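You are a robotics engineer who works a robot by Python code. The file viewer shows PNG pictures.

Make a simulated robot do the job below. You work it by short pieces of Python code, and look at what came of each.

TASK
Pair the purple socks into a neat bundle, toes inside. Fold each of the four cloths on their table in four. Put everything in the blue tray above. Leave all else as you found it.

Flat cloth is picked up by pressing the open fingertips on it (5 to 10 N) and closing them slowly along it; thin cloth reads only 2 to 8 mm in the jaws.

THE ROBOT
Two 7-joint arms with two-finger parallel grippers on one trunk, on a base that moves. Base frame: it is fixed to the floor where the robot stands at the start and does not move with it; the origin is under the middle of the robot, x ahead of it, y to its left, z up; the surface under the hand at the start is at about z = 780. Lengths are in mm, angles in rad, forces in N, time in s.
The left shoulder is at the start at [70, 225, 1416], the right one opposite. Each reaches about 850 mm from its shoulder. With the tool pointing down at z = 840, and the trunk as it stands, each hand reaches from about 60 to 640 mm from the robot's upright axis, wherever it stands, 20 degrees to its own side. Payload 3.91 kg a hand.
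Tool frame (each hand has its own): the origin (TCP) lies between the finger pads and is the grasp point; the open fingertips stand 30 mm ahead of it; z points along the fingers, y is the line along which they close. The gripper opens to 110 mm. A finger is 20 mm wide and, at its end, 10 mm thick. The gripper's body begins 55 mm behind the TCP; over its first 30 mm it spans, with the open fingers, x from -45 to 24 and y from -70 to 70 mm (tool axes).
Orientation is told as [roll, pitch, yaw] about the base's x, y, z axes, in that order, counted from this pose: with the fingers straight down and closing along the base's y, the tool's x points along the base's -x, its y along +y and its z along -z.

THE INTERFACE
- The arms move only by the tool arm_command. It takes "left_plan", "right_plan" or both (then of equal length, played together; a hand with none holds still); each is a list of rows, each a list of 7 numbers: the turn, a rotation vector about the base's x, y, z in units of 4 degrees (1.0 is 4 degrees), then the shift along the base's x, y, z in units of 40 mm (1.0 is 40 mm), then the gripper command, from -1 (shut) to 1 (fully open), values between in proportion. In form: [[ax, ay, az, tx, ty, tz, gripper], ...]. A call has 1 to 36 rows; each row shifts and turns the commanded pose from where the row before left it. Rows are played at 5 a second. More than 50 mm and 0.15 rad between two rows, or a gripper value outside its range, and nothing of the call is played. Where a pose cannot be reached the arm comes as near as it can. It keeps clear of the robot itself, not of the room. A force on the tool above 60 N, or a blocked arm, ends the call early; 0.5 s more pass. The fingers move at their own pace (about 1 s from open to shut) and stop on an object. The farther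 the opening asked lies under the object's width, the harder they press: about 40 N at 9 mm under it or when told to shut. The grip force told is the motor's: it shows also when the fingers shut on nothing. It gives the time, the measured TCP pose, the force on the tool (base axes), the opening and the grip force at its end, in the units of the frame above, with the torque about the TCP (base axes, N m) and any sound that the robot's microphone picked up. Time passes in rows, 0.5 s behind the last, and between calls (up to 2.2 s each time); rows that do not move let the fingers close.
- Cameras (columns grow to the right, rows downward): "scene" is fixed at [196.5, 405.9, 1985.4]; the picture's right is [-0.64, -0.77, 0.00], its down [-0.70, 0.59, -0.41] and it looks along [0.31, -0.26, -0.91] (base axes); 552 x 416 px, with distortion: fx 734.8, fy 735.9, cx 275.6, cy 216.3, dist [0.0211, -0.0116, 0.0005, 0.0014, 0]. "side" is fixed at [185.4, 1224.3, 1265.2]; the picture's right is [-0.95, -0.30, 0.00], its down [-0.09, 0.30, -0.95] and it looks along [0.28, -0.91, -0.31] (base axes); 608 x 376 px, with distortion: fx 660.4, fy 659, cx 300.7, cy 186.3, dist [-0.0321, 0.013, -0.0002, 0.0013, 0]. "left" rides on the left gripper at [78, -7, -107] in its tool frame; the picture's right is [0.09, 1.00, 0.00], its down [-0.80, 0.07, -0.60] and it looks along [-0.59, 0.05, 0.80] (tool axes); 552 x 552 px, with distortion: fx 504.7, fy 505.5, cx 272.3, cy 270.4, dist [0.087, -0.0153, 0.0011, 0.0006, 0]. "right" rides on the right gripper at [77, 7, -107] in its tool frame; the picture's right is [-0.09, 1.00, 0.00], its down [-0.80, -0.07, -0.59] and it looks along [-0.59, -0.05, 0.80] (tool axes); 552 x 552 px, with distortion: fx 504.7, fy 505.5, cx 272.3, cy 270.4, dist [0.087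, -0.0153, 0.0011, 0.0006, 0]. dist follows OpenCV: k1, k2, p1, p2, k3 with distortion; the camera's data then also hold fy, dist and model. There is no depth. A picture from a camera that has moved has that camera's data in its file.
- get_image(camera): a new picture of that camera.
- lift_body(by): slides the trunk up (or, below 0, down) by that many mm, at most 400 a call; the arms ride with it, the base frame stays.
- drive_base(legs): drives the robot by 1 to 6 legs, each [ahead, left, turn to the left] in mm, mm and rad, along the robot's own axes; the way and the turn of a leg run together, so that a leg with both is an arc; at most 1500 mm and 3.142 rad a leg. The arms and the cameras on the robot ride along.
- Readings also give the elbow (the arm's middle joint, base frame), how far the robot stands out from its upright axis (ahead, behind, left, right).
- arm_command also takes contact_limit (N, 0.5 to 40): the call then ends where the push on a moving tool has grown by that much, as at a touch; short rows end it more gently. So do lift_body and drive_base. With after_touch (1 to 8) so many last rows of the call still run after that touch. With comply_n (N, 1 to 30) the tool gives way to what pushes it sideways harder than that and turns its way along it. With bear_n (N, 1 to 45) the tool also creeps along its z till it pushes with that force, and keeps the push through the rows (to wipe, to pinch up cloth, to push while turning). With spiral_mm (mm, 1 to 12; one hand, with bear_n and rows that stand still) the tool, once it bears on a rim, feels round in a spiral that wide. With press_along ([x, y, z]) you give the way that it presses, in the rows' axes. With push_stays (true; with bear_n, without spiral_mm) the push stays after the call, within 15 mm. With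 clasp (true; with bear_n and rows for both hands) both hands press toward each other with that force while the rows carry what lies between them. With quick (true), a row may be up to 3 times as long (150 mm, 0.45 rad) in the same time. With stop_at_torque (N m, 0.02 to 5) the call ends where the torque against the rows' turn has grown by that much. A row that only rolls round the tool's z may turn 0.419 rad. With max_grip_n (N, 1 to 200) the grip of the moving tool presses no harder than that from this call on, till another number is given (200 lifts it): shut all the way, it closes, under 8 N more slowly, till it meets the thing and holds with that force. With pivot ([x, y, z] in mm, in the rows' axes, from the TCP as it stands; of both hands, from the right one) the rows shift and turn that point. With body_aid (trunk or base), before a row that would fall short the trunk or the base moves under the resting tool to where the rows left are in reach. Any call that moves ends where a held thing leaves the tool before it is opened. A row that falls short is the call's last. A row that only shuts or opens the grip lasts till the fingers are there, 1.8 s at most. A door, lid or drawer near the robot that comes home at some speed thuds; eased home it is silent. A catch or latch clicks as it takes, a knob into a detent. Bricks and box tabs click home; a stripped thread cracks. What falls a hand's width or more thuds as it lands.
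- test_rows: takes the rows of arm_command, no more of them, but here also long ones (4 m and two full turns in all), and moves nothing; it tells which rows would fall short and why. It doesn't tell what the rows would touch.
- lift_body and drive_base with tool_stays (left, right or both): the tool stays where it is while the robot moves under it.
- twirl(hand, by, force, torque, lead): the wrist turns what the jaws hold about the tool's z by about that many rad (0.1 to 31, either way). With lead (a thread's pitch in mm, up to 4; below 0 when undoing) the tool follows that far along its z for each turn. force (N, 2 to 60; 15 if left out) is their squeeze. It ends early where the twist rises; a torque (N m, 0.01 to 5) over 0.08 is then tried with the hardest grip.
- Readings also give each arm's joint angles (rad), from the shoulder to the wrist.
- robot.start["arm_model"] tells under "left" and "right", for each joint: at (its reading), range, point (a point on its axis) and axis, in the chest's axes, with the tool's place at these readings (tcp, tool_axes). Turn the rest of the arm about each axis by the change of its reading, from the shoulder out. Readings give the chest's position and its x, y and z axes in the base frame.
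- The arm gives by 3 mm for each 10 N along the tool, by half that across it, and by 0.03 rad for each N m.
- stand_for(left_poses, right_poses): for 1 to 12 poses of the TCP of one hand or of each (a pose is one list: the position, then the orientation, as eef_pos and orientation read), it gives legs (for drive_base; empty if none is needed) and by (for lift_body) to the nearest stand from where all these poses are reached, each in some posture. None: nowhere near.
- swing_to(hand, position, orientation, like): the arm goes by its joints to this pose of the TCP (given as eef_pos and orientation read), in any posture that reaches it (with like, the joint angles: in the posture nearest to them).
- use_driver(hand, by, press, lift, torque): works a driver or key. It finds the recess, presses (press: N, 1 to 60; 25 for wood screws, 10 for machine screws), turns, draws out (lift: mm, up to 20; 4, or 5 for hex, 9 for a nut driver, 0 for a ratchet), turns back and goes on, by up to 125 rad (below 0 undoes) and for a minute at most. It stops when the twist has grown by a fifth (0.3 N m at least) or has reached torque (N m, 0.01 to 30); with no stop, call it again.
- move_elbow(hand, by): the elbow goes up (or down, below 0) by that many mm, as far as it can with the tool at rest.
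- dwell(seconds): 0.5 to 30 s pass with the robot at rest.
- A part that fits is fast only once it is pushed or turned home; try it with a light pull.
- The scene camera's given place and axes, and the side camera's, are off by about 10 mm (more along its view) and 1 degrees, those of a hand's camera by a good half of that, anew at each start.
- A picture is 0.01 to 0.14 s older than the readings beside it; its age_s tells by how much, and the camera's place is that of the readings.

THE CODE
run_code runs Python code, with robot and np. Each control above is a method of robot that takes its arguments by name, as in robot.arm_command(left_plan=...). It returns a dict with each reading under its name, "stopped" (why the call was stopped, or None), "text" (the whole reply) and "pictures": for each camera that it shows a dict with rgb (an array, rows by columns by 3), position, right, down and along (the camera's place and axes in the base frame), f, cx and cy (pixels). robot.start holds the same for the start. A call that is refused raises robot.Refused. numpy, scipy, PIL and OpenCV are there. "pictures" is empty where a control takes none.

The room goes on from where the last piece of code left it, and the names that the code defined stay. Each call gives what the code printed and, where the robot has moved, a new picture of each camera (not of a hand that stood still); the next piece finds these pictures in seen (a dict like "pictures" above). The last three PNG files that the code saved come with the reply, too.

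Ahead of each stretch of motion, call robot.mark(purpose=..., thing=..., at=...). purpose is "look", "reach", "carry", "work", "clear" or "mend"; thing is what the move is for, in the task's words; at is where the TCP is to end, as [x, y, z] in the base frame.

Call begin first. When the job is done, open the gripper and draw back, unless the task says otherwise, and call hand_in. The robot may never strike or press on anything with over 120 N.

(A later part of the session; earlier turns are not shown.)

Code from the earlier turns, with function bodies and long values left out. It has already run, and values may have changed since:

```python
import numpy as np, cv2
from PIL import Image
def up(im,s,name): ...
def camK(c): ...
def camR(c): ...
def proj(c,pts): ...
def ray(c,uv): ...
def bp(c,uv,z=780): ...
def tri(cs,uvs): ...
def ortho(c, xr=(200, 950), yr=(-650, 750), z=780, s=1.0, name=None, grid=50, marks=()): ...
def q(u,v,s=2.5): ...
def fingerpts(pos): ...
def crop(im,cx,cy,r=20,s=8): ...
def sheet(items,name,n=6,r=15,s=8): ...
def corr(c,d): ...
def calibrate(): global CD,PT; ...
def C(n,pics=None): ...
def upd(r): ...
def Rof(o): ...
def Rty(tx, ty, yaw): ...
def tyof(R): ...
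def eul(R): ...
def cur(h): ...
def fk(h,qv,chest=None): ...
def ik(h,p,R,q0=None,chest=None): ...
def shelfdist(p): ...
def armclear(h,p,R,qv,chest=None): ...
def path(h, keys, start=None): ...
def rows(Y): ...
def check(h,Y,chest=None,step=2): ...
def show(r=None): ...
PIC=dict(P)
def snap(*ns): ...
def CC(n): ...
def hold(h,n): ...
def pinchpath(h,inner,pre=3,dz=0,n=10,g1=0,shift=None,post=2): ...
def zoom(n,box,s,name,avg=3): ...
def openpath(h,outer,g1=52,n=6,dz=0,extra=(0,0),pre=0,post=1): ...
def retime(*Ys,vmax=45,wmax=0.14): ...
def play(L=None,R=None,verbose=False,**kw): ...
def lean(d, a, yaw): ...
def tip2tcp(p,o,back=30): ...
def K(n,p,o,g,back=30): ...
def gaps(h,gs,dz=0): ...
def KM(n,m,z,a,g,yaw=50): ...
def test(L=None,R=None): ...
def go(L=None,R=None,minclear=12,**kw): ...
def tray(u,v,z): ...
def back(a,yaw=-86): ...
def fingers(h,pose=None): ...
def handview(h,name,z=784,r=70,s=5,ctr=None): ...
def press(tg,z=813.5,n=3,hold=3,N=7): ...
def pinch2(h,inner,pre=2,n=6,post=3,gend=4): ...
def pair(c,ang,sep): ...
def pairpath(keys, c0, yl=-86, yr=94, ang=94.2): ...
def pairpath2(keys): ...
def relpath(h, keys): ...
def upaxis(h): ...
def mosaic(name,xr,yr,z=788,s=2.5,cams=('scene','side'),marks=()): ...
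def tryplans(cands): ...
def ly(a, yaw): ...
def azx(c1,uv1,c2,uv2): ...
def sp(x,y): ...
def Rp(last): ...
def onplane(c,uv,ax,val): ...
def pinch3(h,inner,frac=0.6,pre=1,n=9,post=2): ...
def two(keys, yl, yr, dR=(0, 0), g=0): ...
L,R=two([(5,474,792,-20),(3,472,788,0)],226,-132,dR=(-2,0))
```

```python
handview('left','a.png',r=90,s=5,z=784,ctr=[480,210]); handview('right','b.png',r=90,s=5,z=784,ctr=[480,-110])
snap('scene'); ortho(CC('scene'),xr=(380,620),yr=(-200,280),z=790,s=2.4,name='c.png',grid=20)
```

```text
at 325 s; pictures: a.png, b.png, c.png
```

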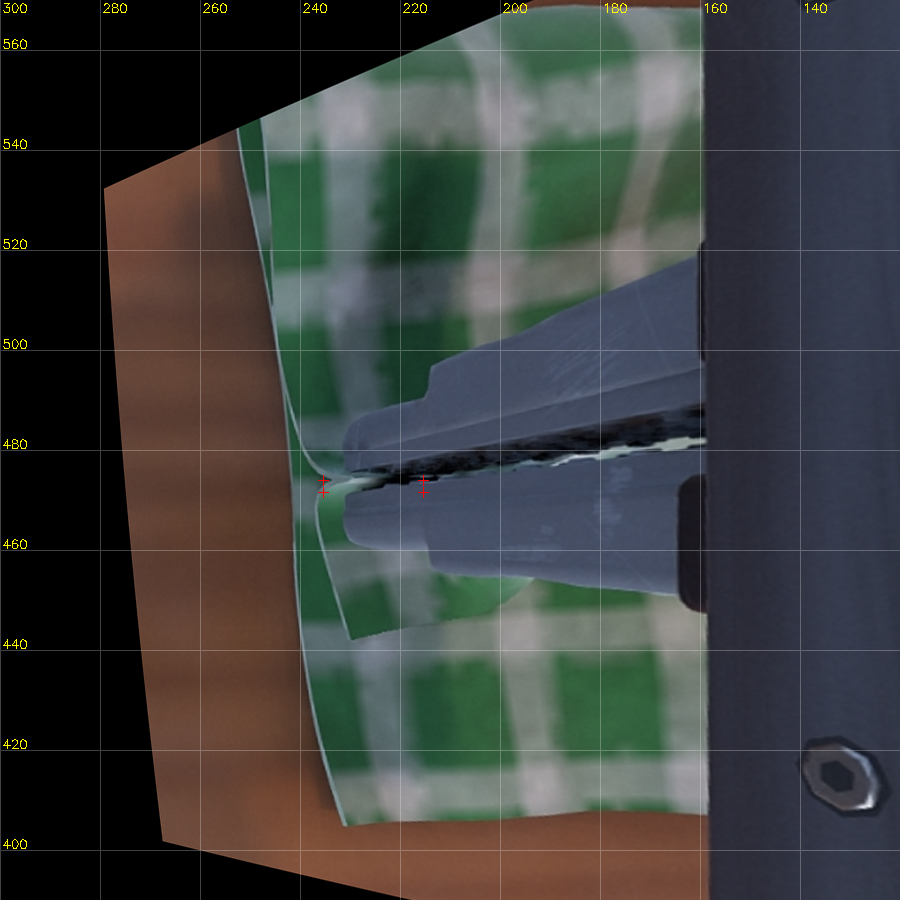

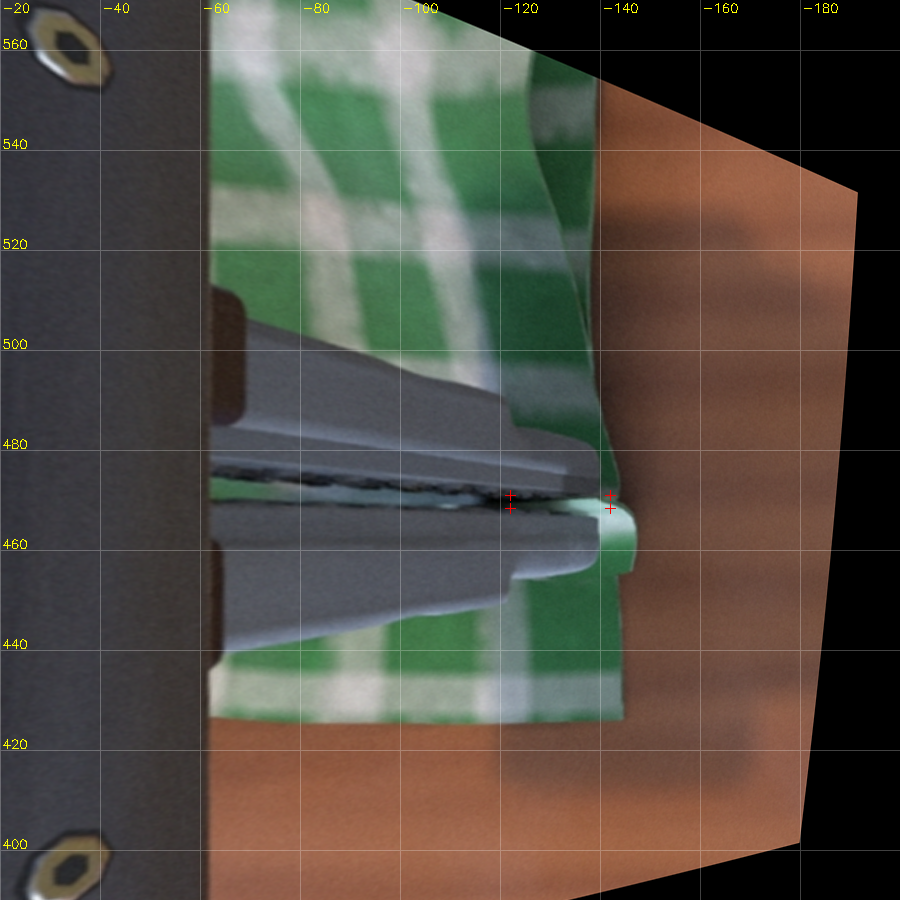

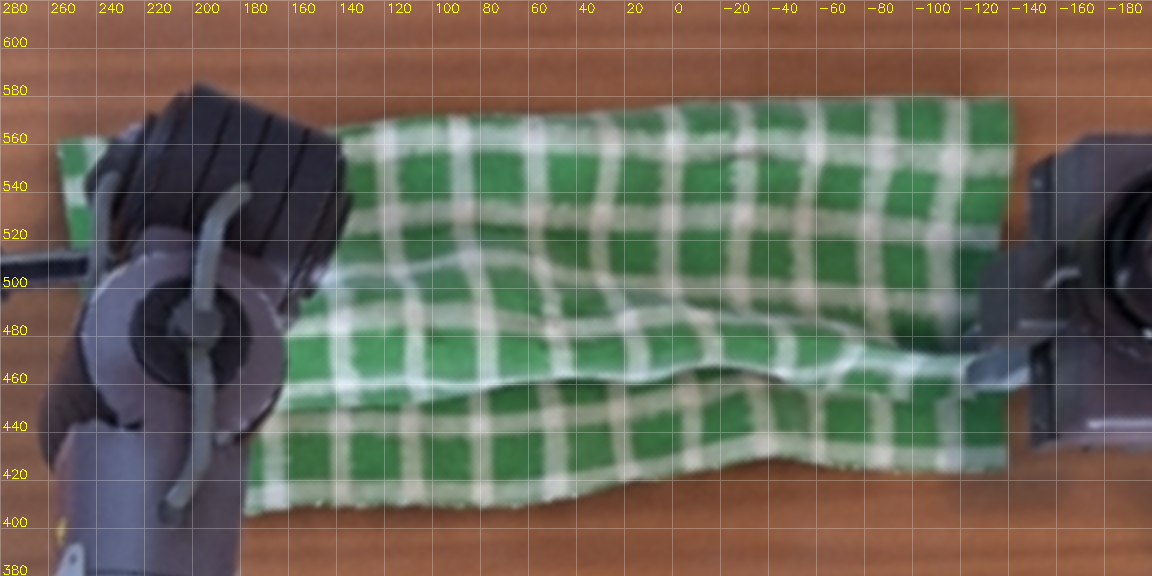

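```python
robot.mark(purpose='work',thing='green checked cloth (draw the corners flat)',at=[456,47,813])
press({'left':[472,226],'right':[470,-132.5]},z=814.5,n=2,hold=2,N=5)
L=openpath('left',(-1,0,0),g1=37,n=7,extra=(0,2),pre=1,post=2); R=openpath('right',(-1,0,0),g1=37,n=7,extra=(0,-2),pre=1,post=2)
play(L,R); show()
zoom('side',(220,140,430,300),5,'a.png',avg=3)
zoom('scene',(240,170,440,345),6,'b.png',avg=3)
snap('left','right')
Image.fromarray(np.hstack([PIC['left']['rgb'],PIC['right']['rgb']])).save('c.png')
```

```text
pressed left [470.8 226.1 813.2] [-0.6, -0.3, 0.7]
pressed right [ 469.4 -132.5  812.9] [-0.2, 1.2, 5.0]
left [454.3 228.1 813.3   0.    0.  -90. ] gap 37.1 grip 0.1 F [0.3, 1.0, 0.4] elbow [118.0, 291.0, 1118.0]
right [ 452.3 -134.6  813.1    0.    -0.1   90. ] gap 37.1 grip 0.1 F [1.0, -0.4, 3.2] elbow [160.0, -267.0, 1129.0]
t 328.2 stopped None base [75.7, 42.6, -0.008] chest [76.9, 41.9, 1416.5]
at 328 s; pictures: scene, right, left, side, a.png, b.png, c.png
```

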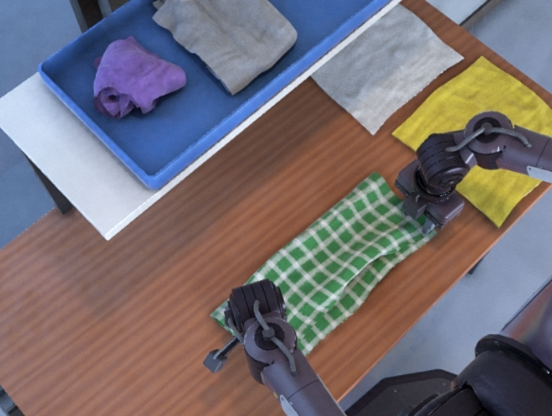

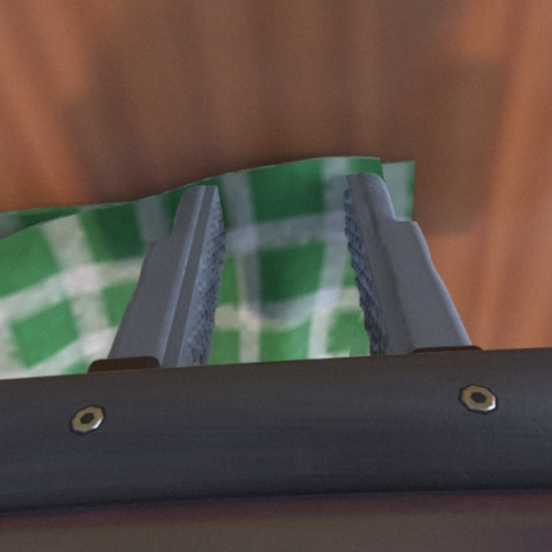

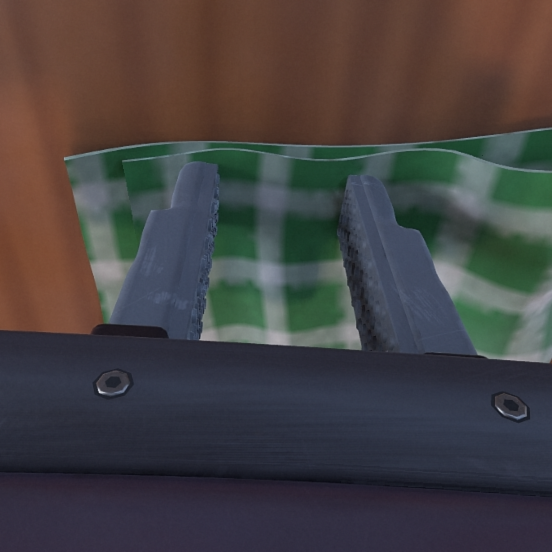

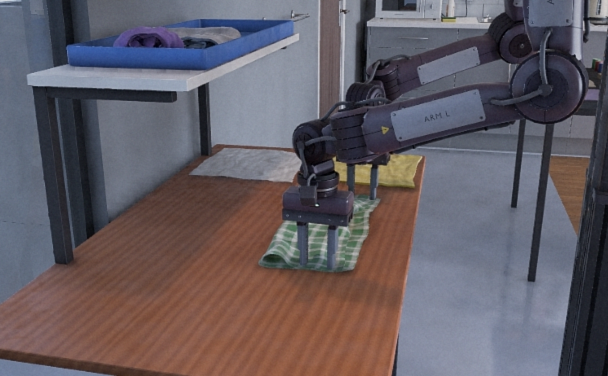

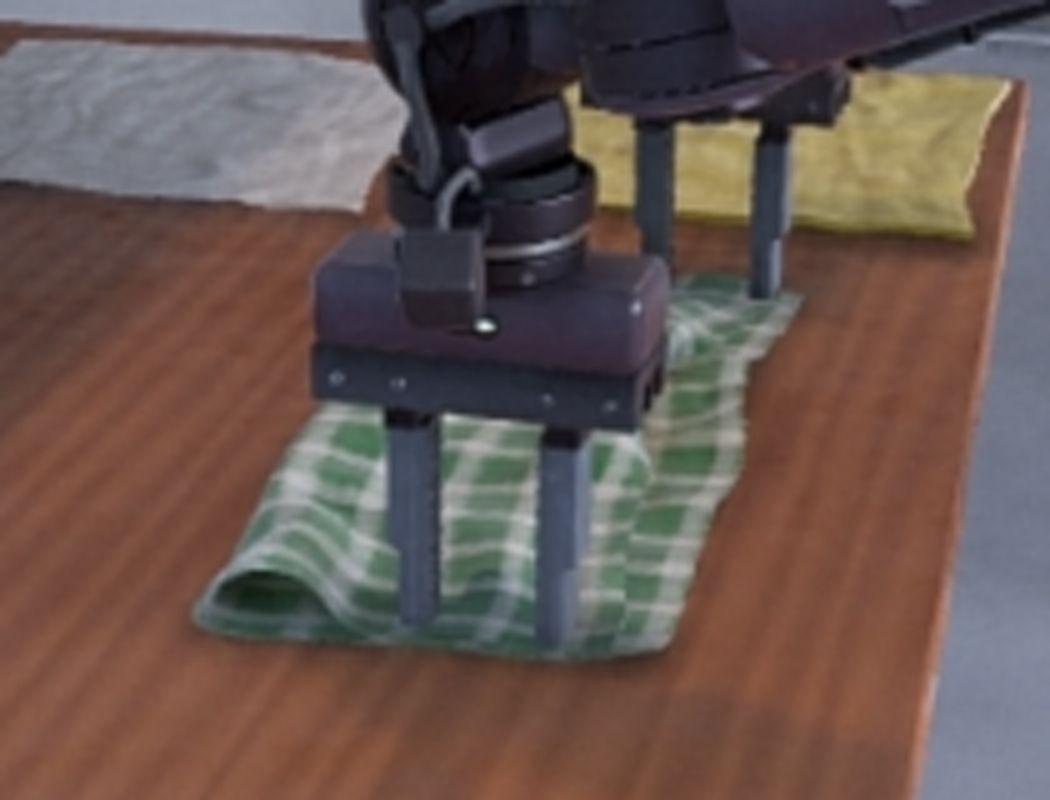

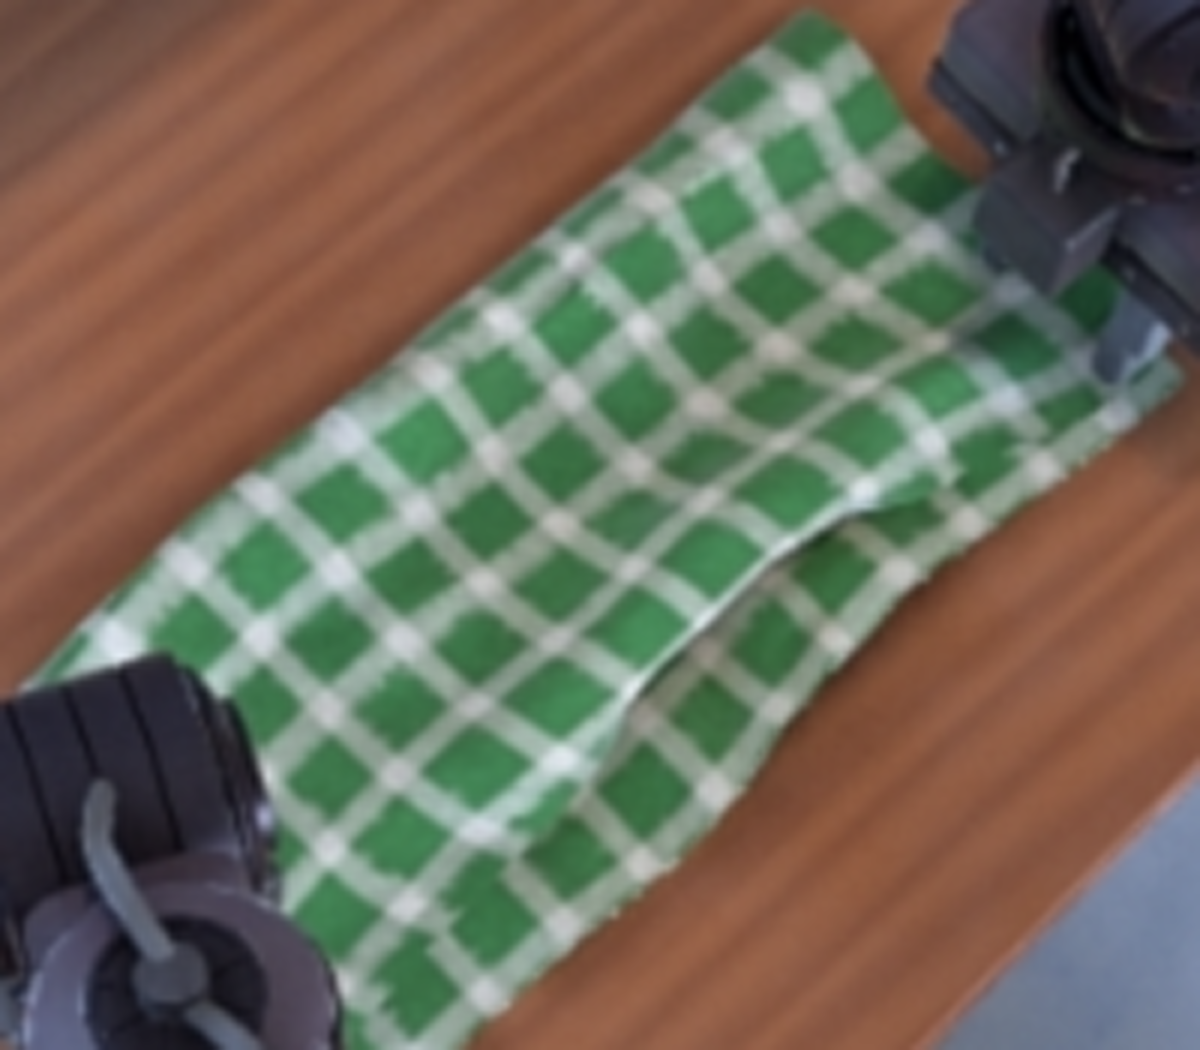

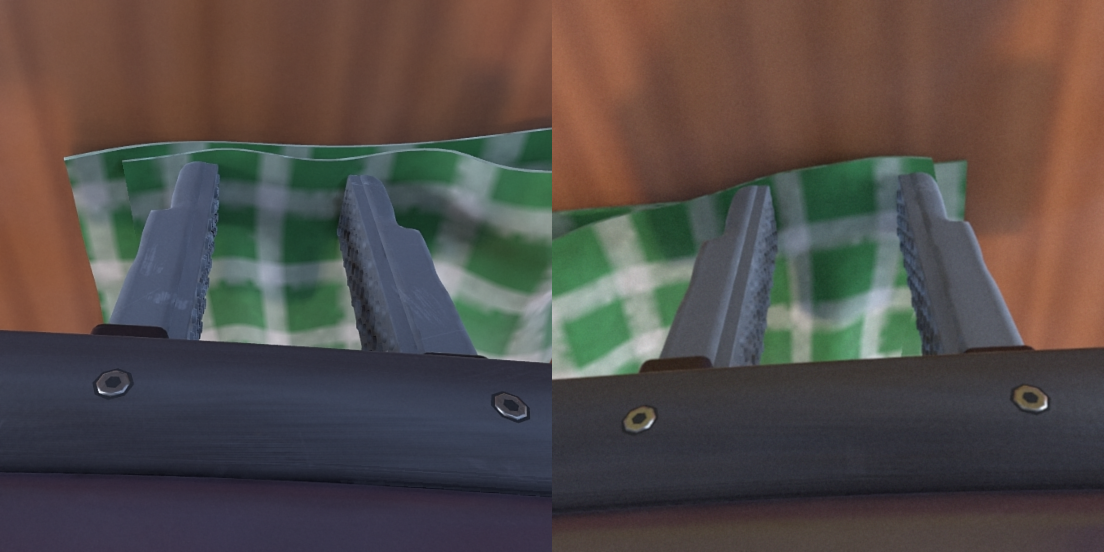

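```python
robot.mark(purpose='work',thing='green checked cloth (stretch the hem straight)',at=[452,47,813])
l=cur('left'); r=cur('right')
L=path('left',[(2,l[0]-1.5,l[1],812.8,*lean([1,0],-3,-90),37),(2,l[0]-1.5,l[1],812.8,*lean([1,0],-3,-90),37),(4,l[0]-1.5,l[1]+7,812.8,*lean([1,0],-3,-90),37)])
R=path('right',[(2,r[0]-1.5,r[1],813.3,*lean([1,0],-3,90),37),(2,r[0]-1.5,r[1],813.3,*lean([1,0],-3,90),37),(4,r[0]-1.5,r[1]-7,813.3,*lean([1,0],-3,90),37)])
play(L,R,bear_n=5); show()
zoom('scene',(240,170,440,345),6,'b.png',avg=3)
snap('left','right')
Image.fromarray(np.hstack([PIC['left']['rgb'],PIC['right']['rgb']])).save('c.png')
```

```text
left [452.1 233.6 814.   -0.1  -3.1 -90. ] gap 37.1 grip 0.1 F [1.4, -3.1, 4.9] elbow [107.0, 298.0, 1120.1]
right [ 451.1 -140.7  813.6    0.1   -2.6   90. ] gap 37.1 grip 0.0 F [0.8, 2.3, 7.7] elbow [153.0, -281.0, 1133.0]
t 330.5 stopped None base [75.6, 42.6, -0.008] chest [76.0, 41.4, 1416.6]
at 331 s; pictures: scene, right, left, side, b.png, c.png
```

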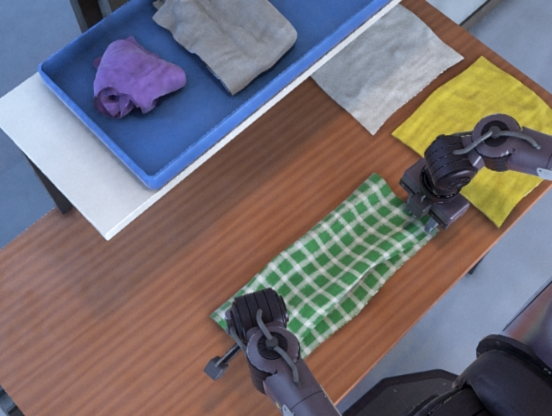

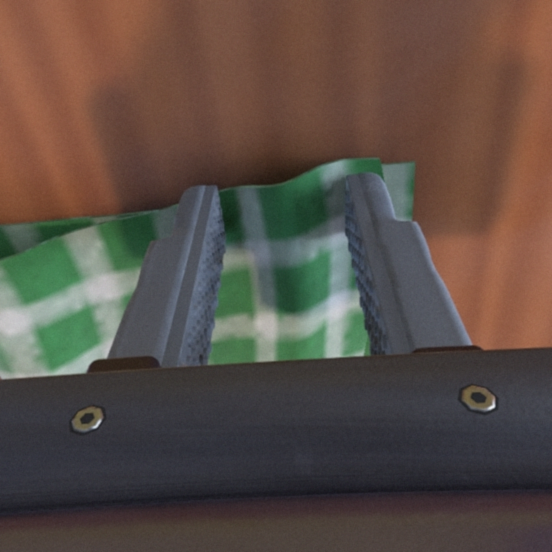

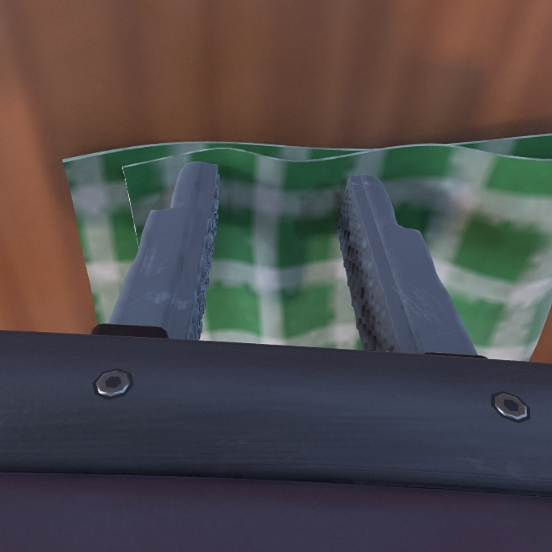

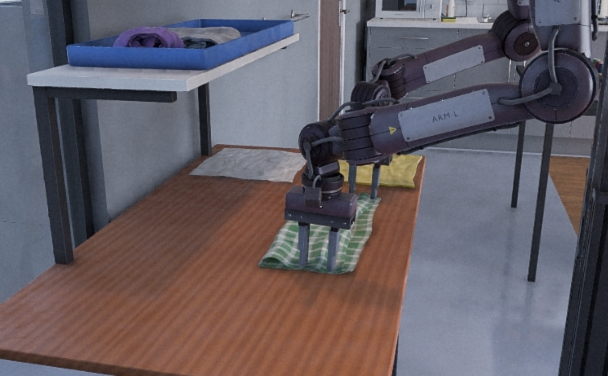

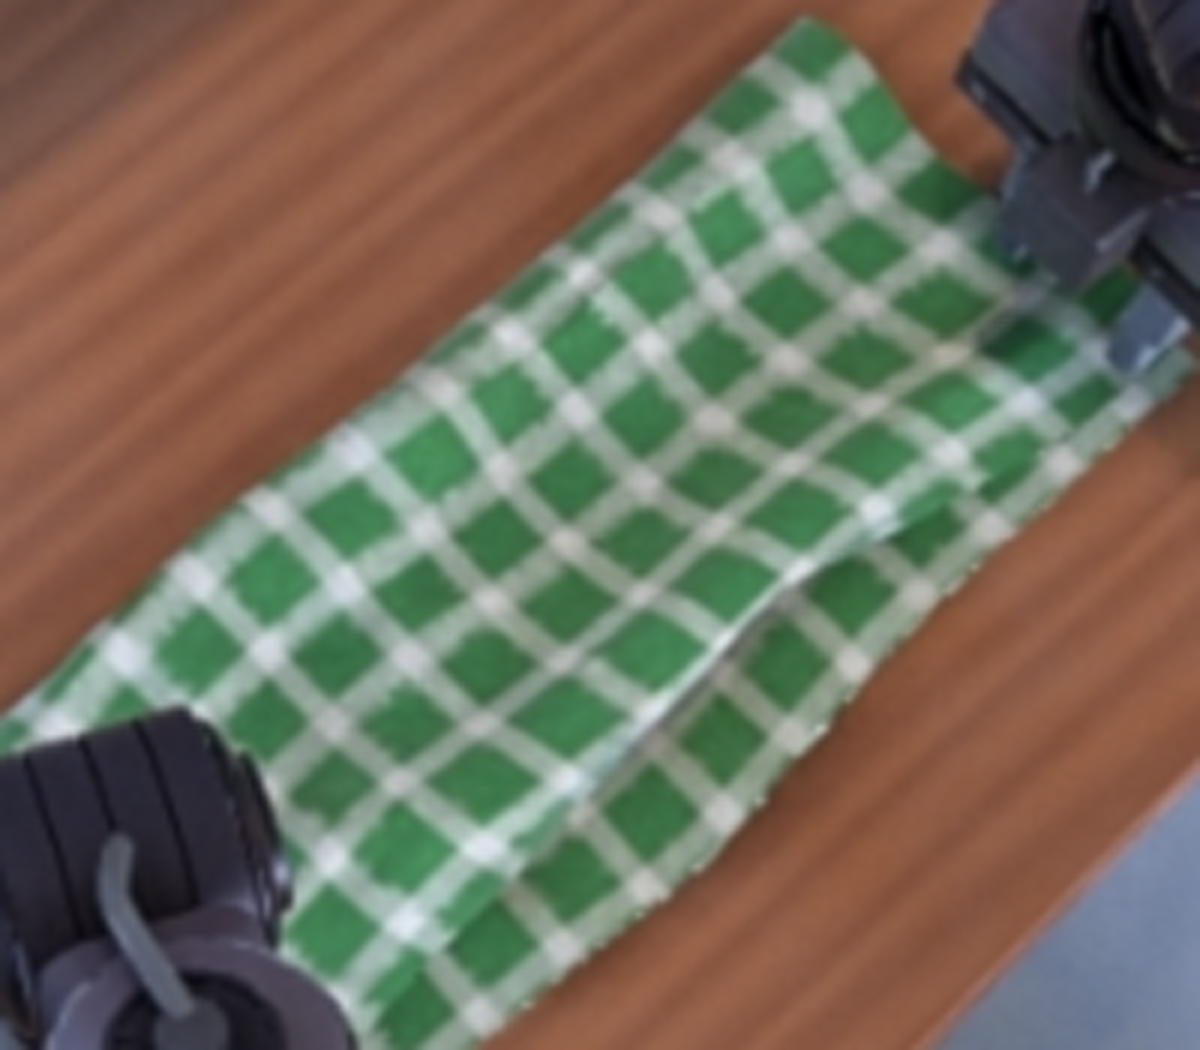

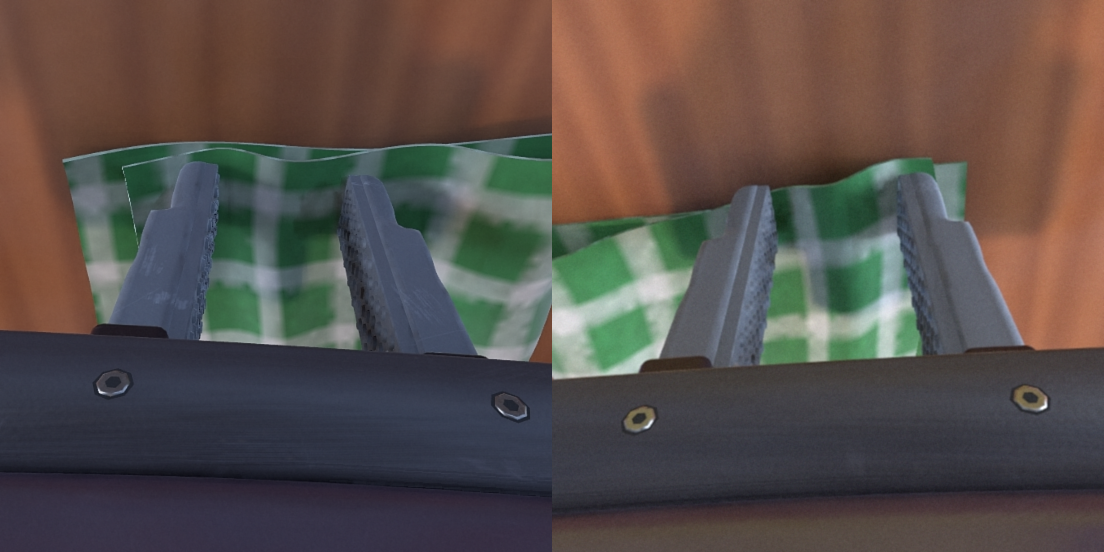

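```python
robot.mark(purpose='reach',thing='green checked cloth (middle of the strip)',at=[487,48,850])
l=cur('left'); r=cur('right')
L=path('left',[(2,l[0],l[1]-2,835,0,0,-90,37),(5,470,160,868,0,0,-50,50),(6,487,48,852,0,0,0,62)])
R=path('right',[(2,r[0],r[1]+2,835,0,0,90,37),(5,455,-175,875,0,0,92,37),(6,460,-200,885,0,0,94,37)])
go(L,R); show()
zoom('scene',(0,0,552,416),1,None,avg=4); zoom('side',(220,140,430,300),5,'a.png',avg=3)
mosaic('b.png',(380,620),(-200,280),z=785,s=2.4)
```

```text
left [487.6  49.5 849.5   0.4   0.3  -0.1] gap 62.0 grip 0.0 F [1.3, 0.9, -0.9] elbow [184.0, 220.0, 1122.0]
right [ 461.1 -200.8  883.9    0.    -0.3   94. ] gap 37.1 grip 0.1 F [-0.3, -0.7, 1.7] elbow [144.0, -229.0, 1119.0]
t 335.1 stopped None base [75.6, 42.6, -0.008] chest [77.3, 40.9, 1416.0]
at 335 s; pictures: scene, right, left, side, a.png, b.png
```

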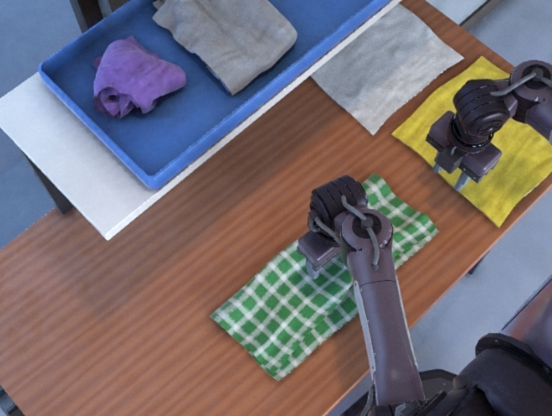

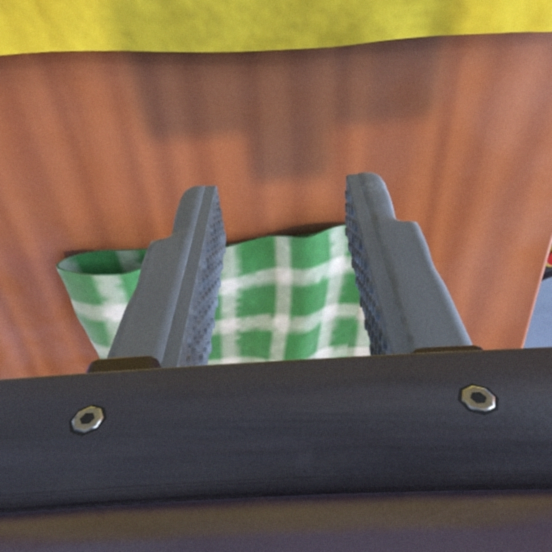

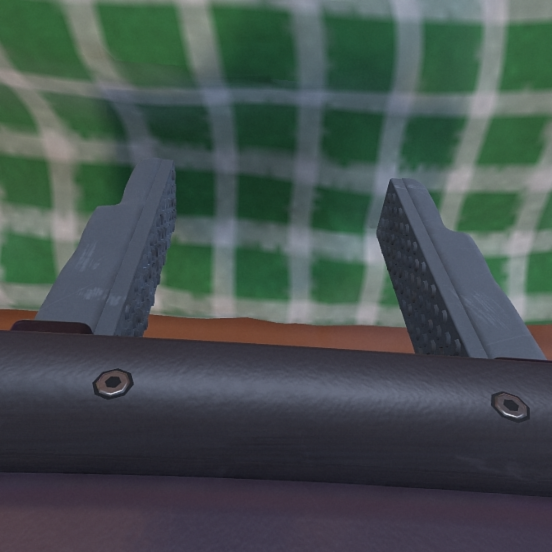

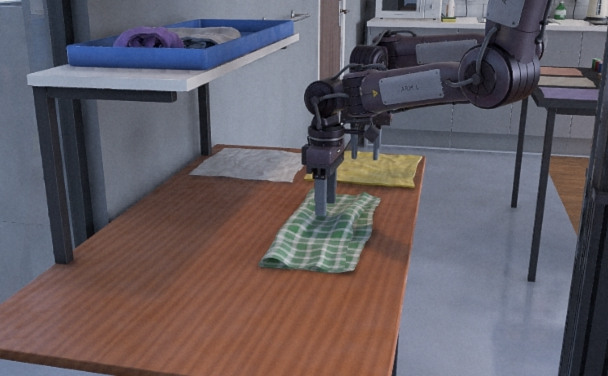

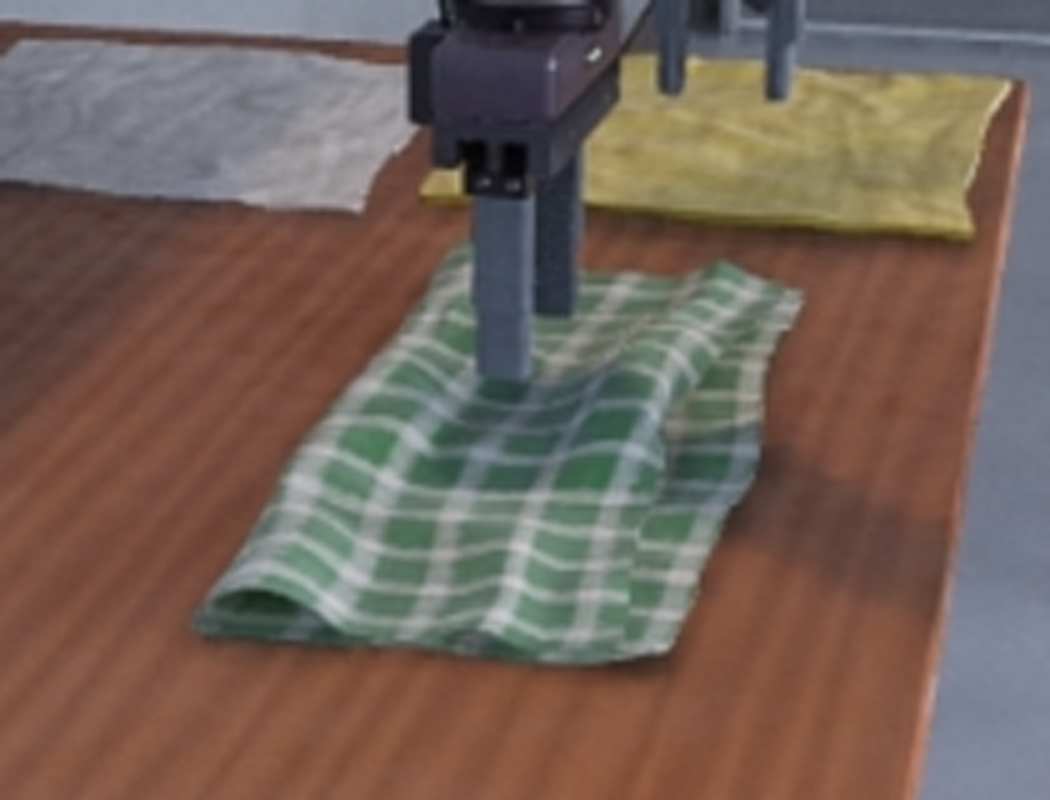

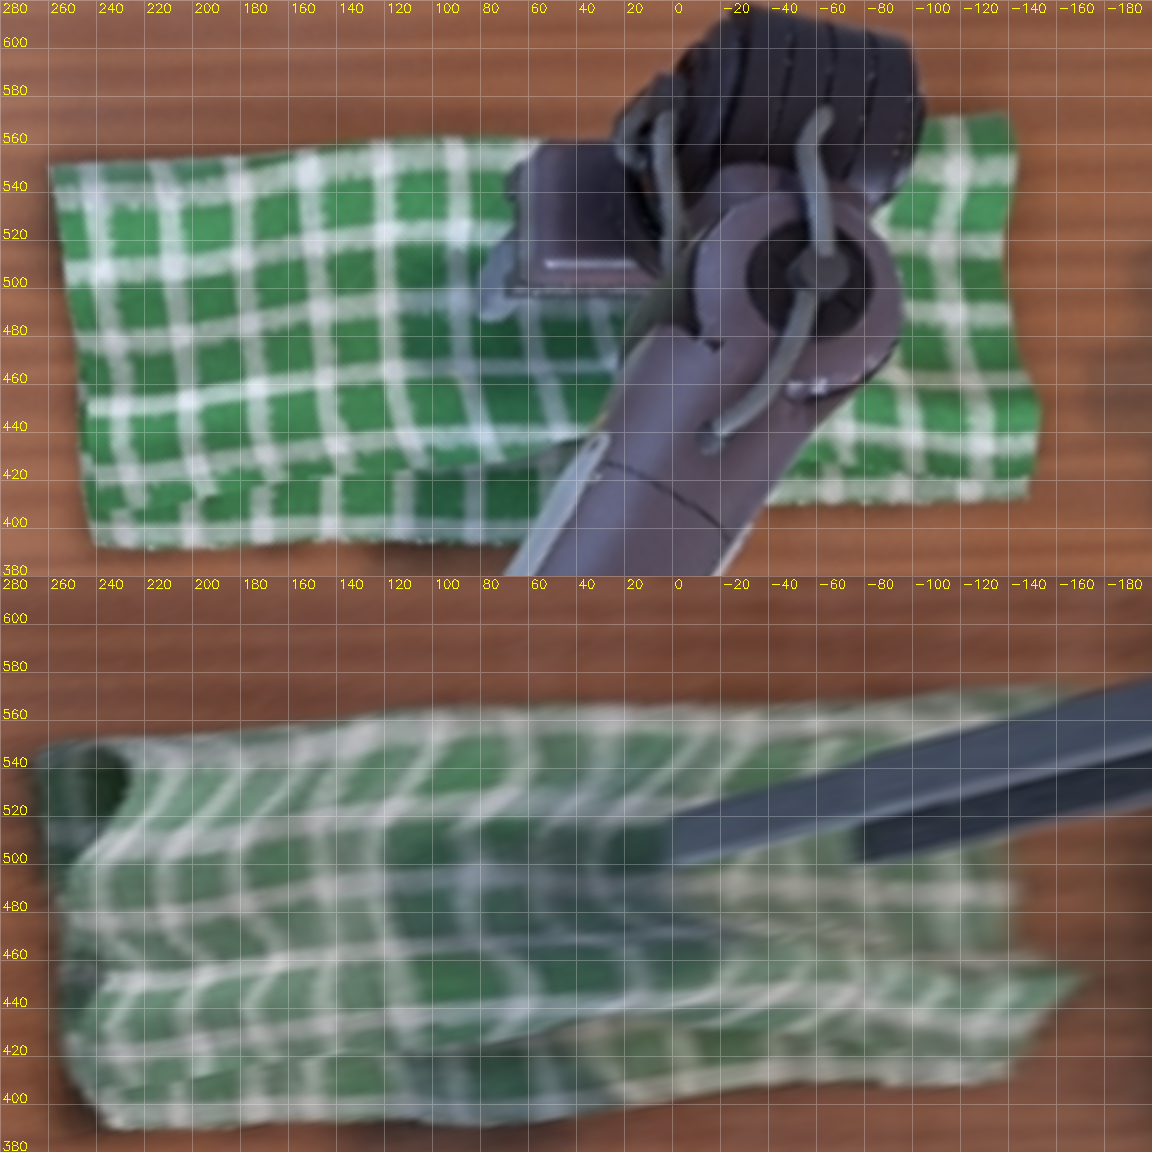

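```python
L=path('left',[(3,483,53,824,0,0,3,62),(2,483,53,817,0,0,3,62)])
go(L,None,max_grip_n=200)
press({'left':[483,53]},z=813.5,n=2,hold=3,N=9)
s=cur('left'); Y=[s.copy()]
for i,g in enumerate([62]+list(np.linspace(62,10,11)[1:])+[0,0,0]):
    y=s.copy(); y[6]=g; y[0]+=0.15*(i+1); Y.append(y)
play(np.array(Y),None,bear_n=9); show()
zoom('side',(220,140,430,300),5,'a.png',avg=3); zoom('scene',(190,160,450,390),4,'b.png',avg=3); zoom('left',(0,0,552,400),2,'c.png')
```

```text
pressed left [483.5  52.5 812.1] [-1.3, 1.6, 9.2]
left [485.5  51.5 812.2  -0.1  -0.3   3. ] gap 5.1 grip 6.1 F [-1.4, 0.4, 10.1] elbow [187.0, 214.0, 1124.0]
right [ 460.7 -201.2  884.1    0.    -0.3   94. ] gap 37.1 grip 0.2 F [0.0, 0.3, -0.7] elbow [144.0, -230.0, 1120.0]
t 346.0 stopped None base [75.6, 42.6, -0.008] chest [76.2, 40.6, 1417.1]
at 346 s; pictures: scene, left, side, a.png, b.png, c.png
```

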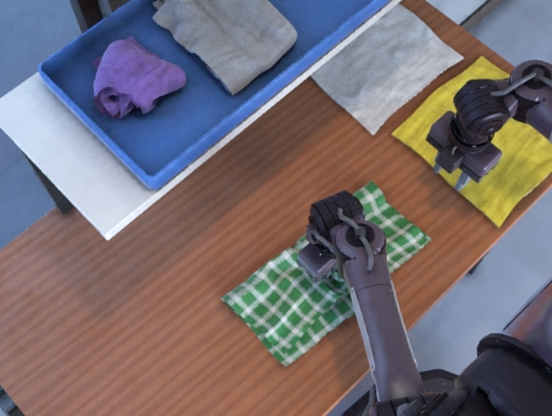

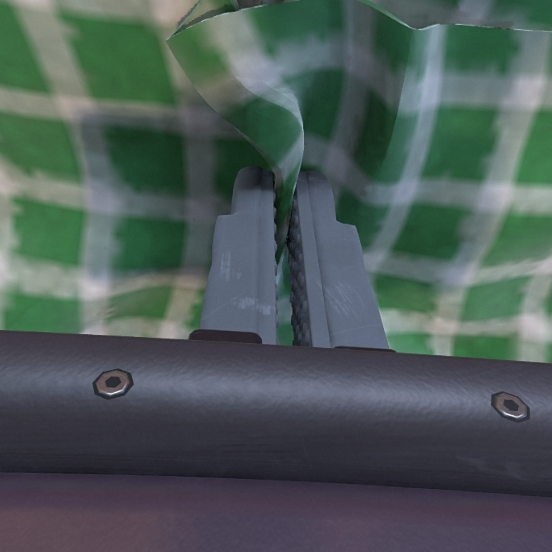

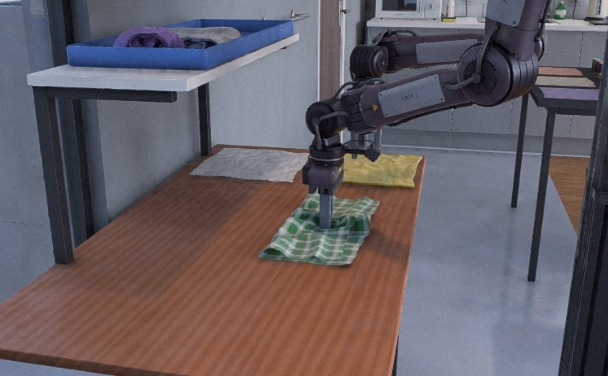

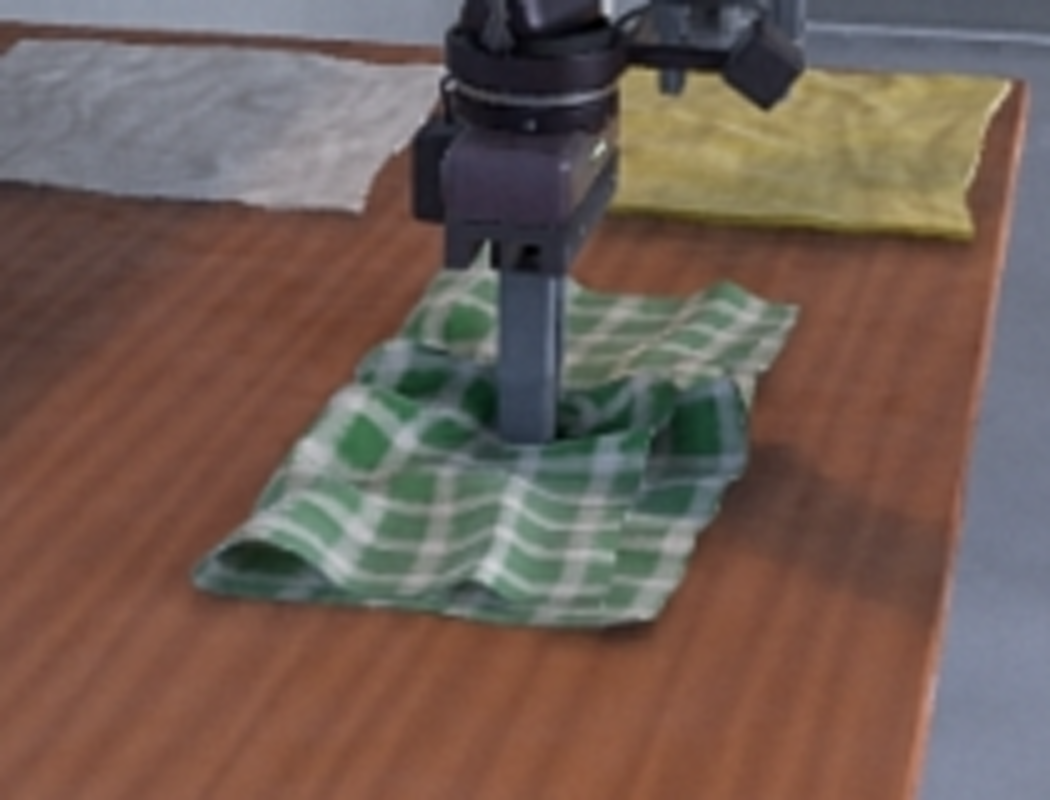

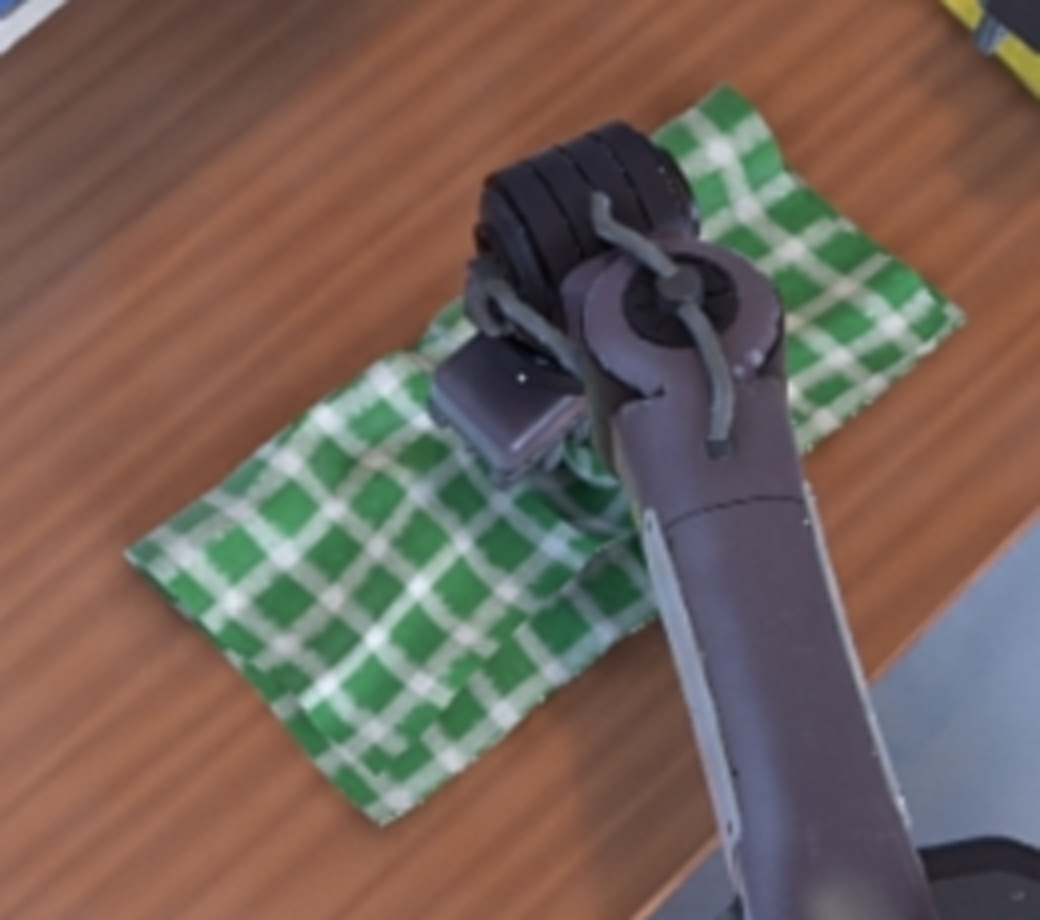

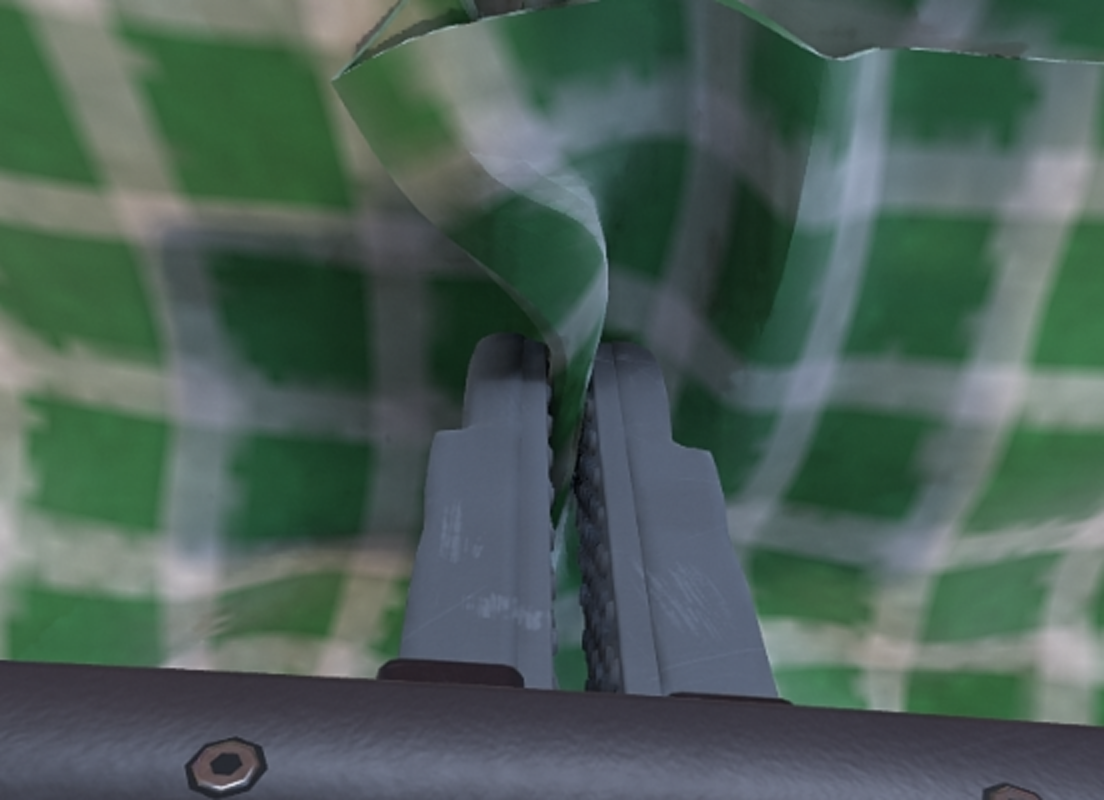

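```python
robot.mark(purpose='carry',thing='green checked cloth (second fold, to the tray)',at=[490,60,1060])
L=path('left',[(3,485,52,850,0,0,3,0),(6,485,54,975,0,0,3,0),(9,490,62,1055,*ly(8,-60),0)])
go(L,None,max_grip_n=25); show()
zoom('side',(220,40,430,260),5,'a.png',avg=1); zoom('scene',(190,100,450,390),4,'b.png',avg=1); zoom('left',(0,0,552,400),2,'c.png',avg=1)
```

```text
left [ 489.5   63.2 1051.8    4.1   -6.8  -59.9] gap 3.1 grip 24.5 F [1.0, -0.6, -1.2] elbow [443.1, 306.0, 1431.0]
right [ 461.1 -200.8  883.8    0.    -0.2   94. ] gap 37.1 grip 0.0 F [-0.3, 0.3, 0.7] elbow [143.0, -228.0, 1119.0]
t 352.8 stopped None base [75.6, 42.6, -0.008] chest [78.6, 40.9, 1415.9]
at 354 s; pictures: scene, left, side, a.png, b.png, c.png
```

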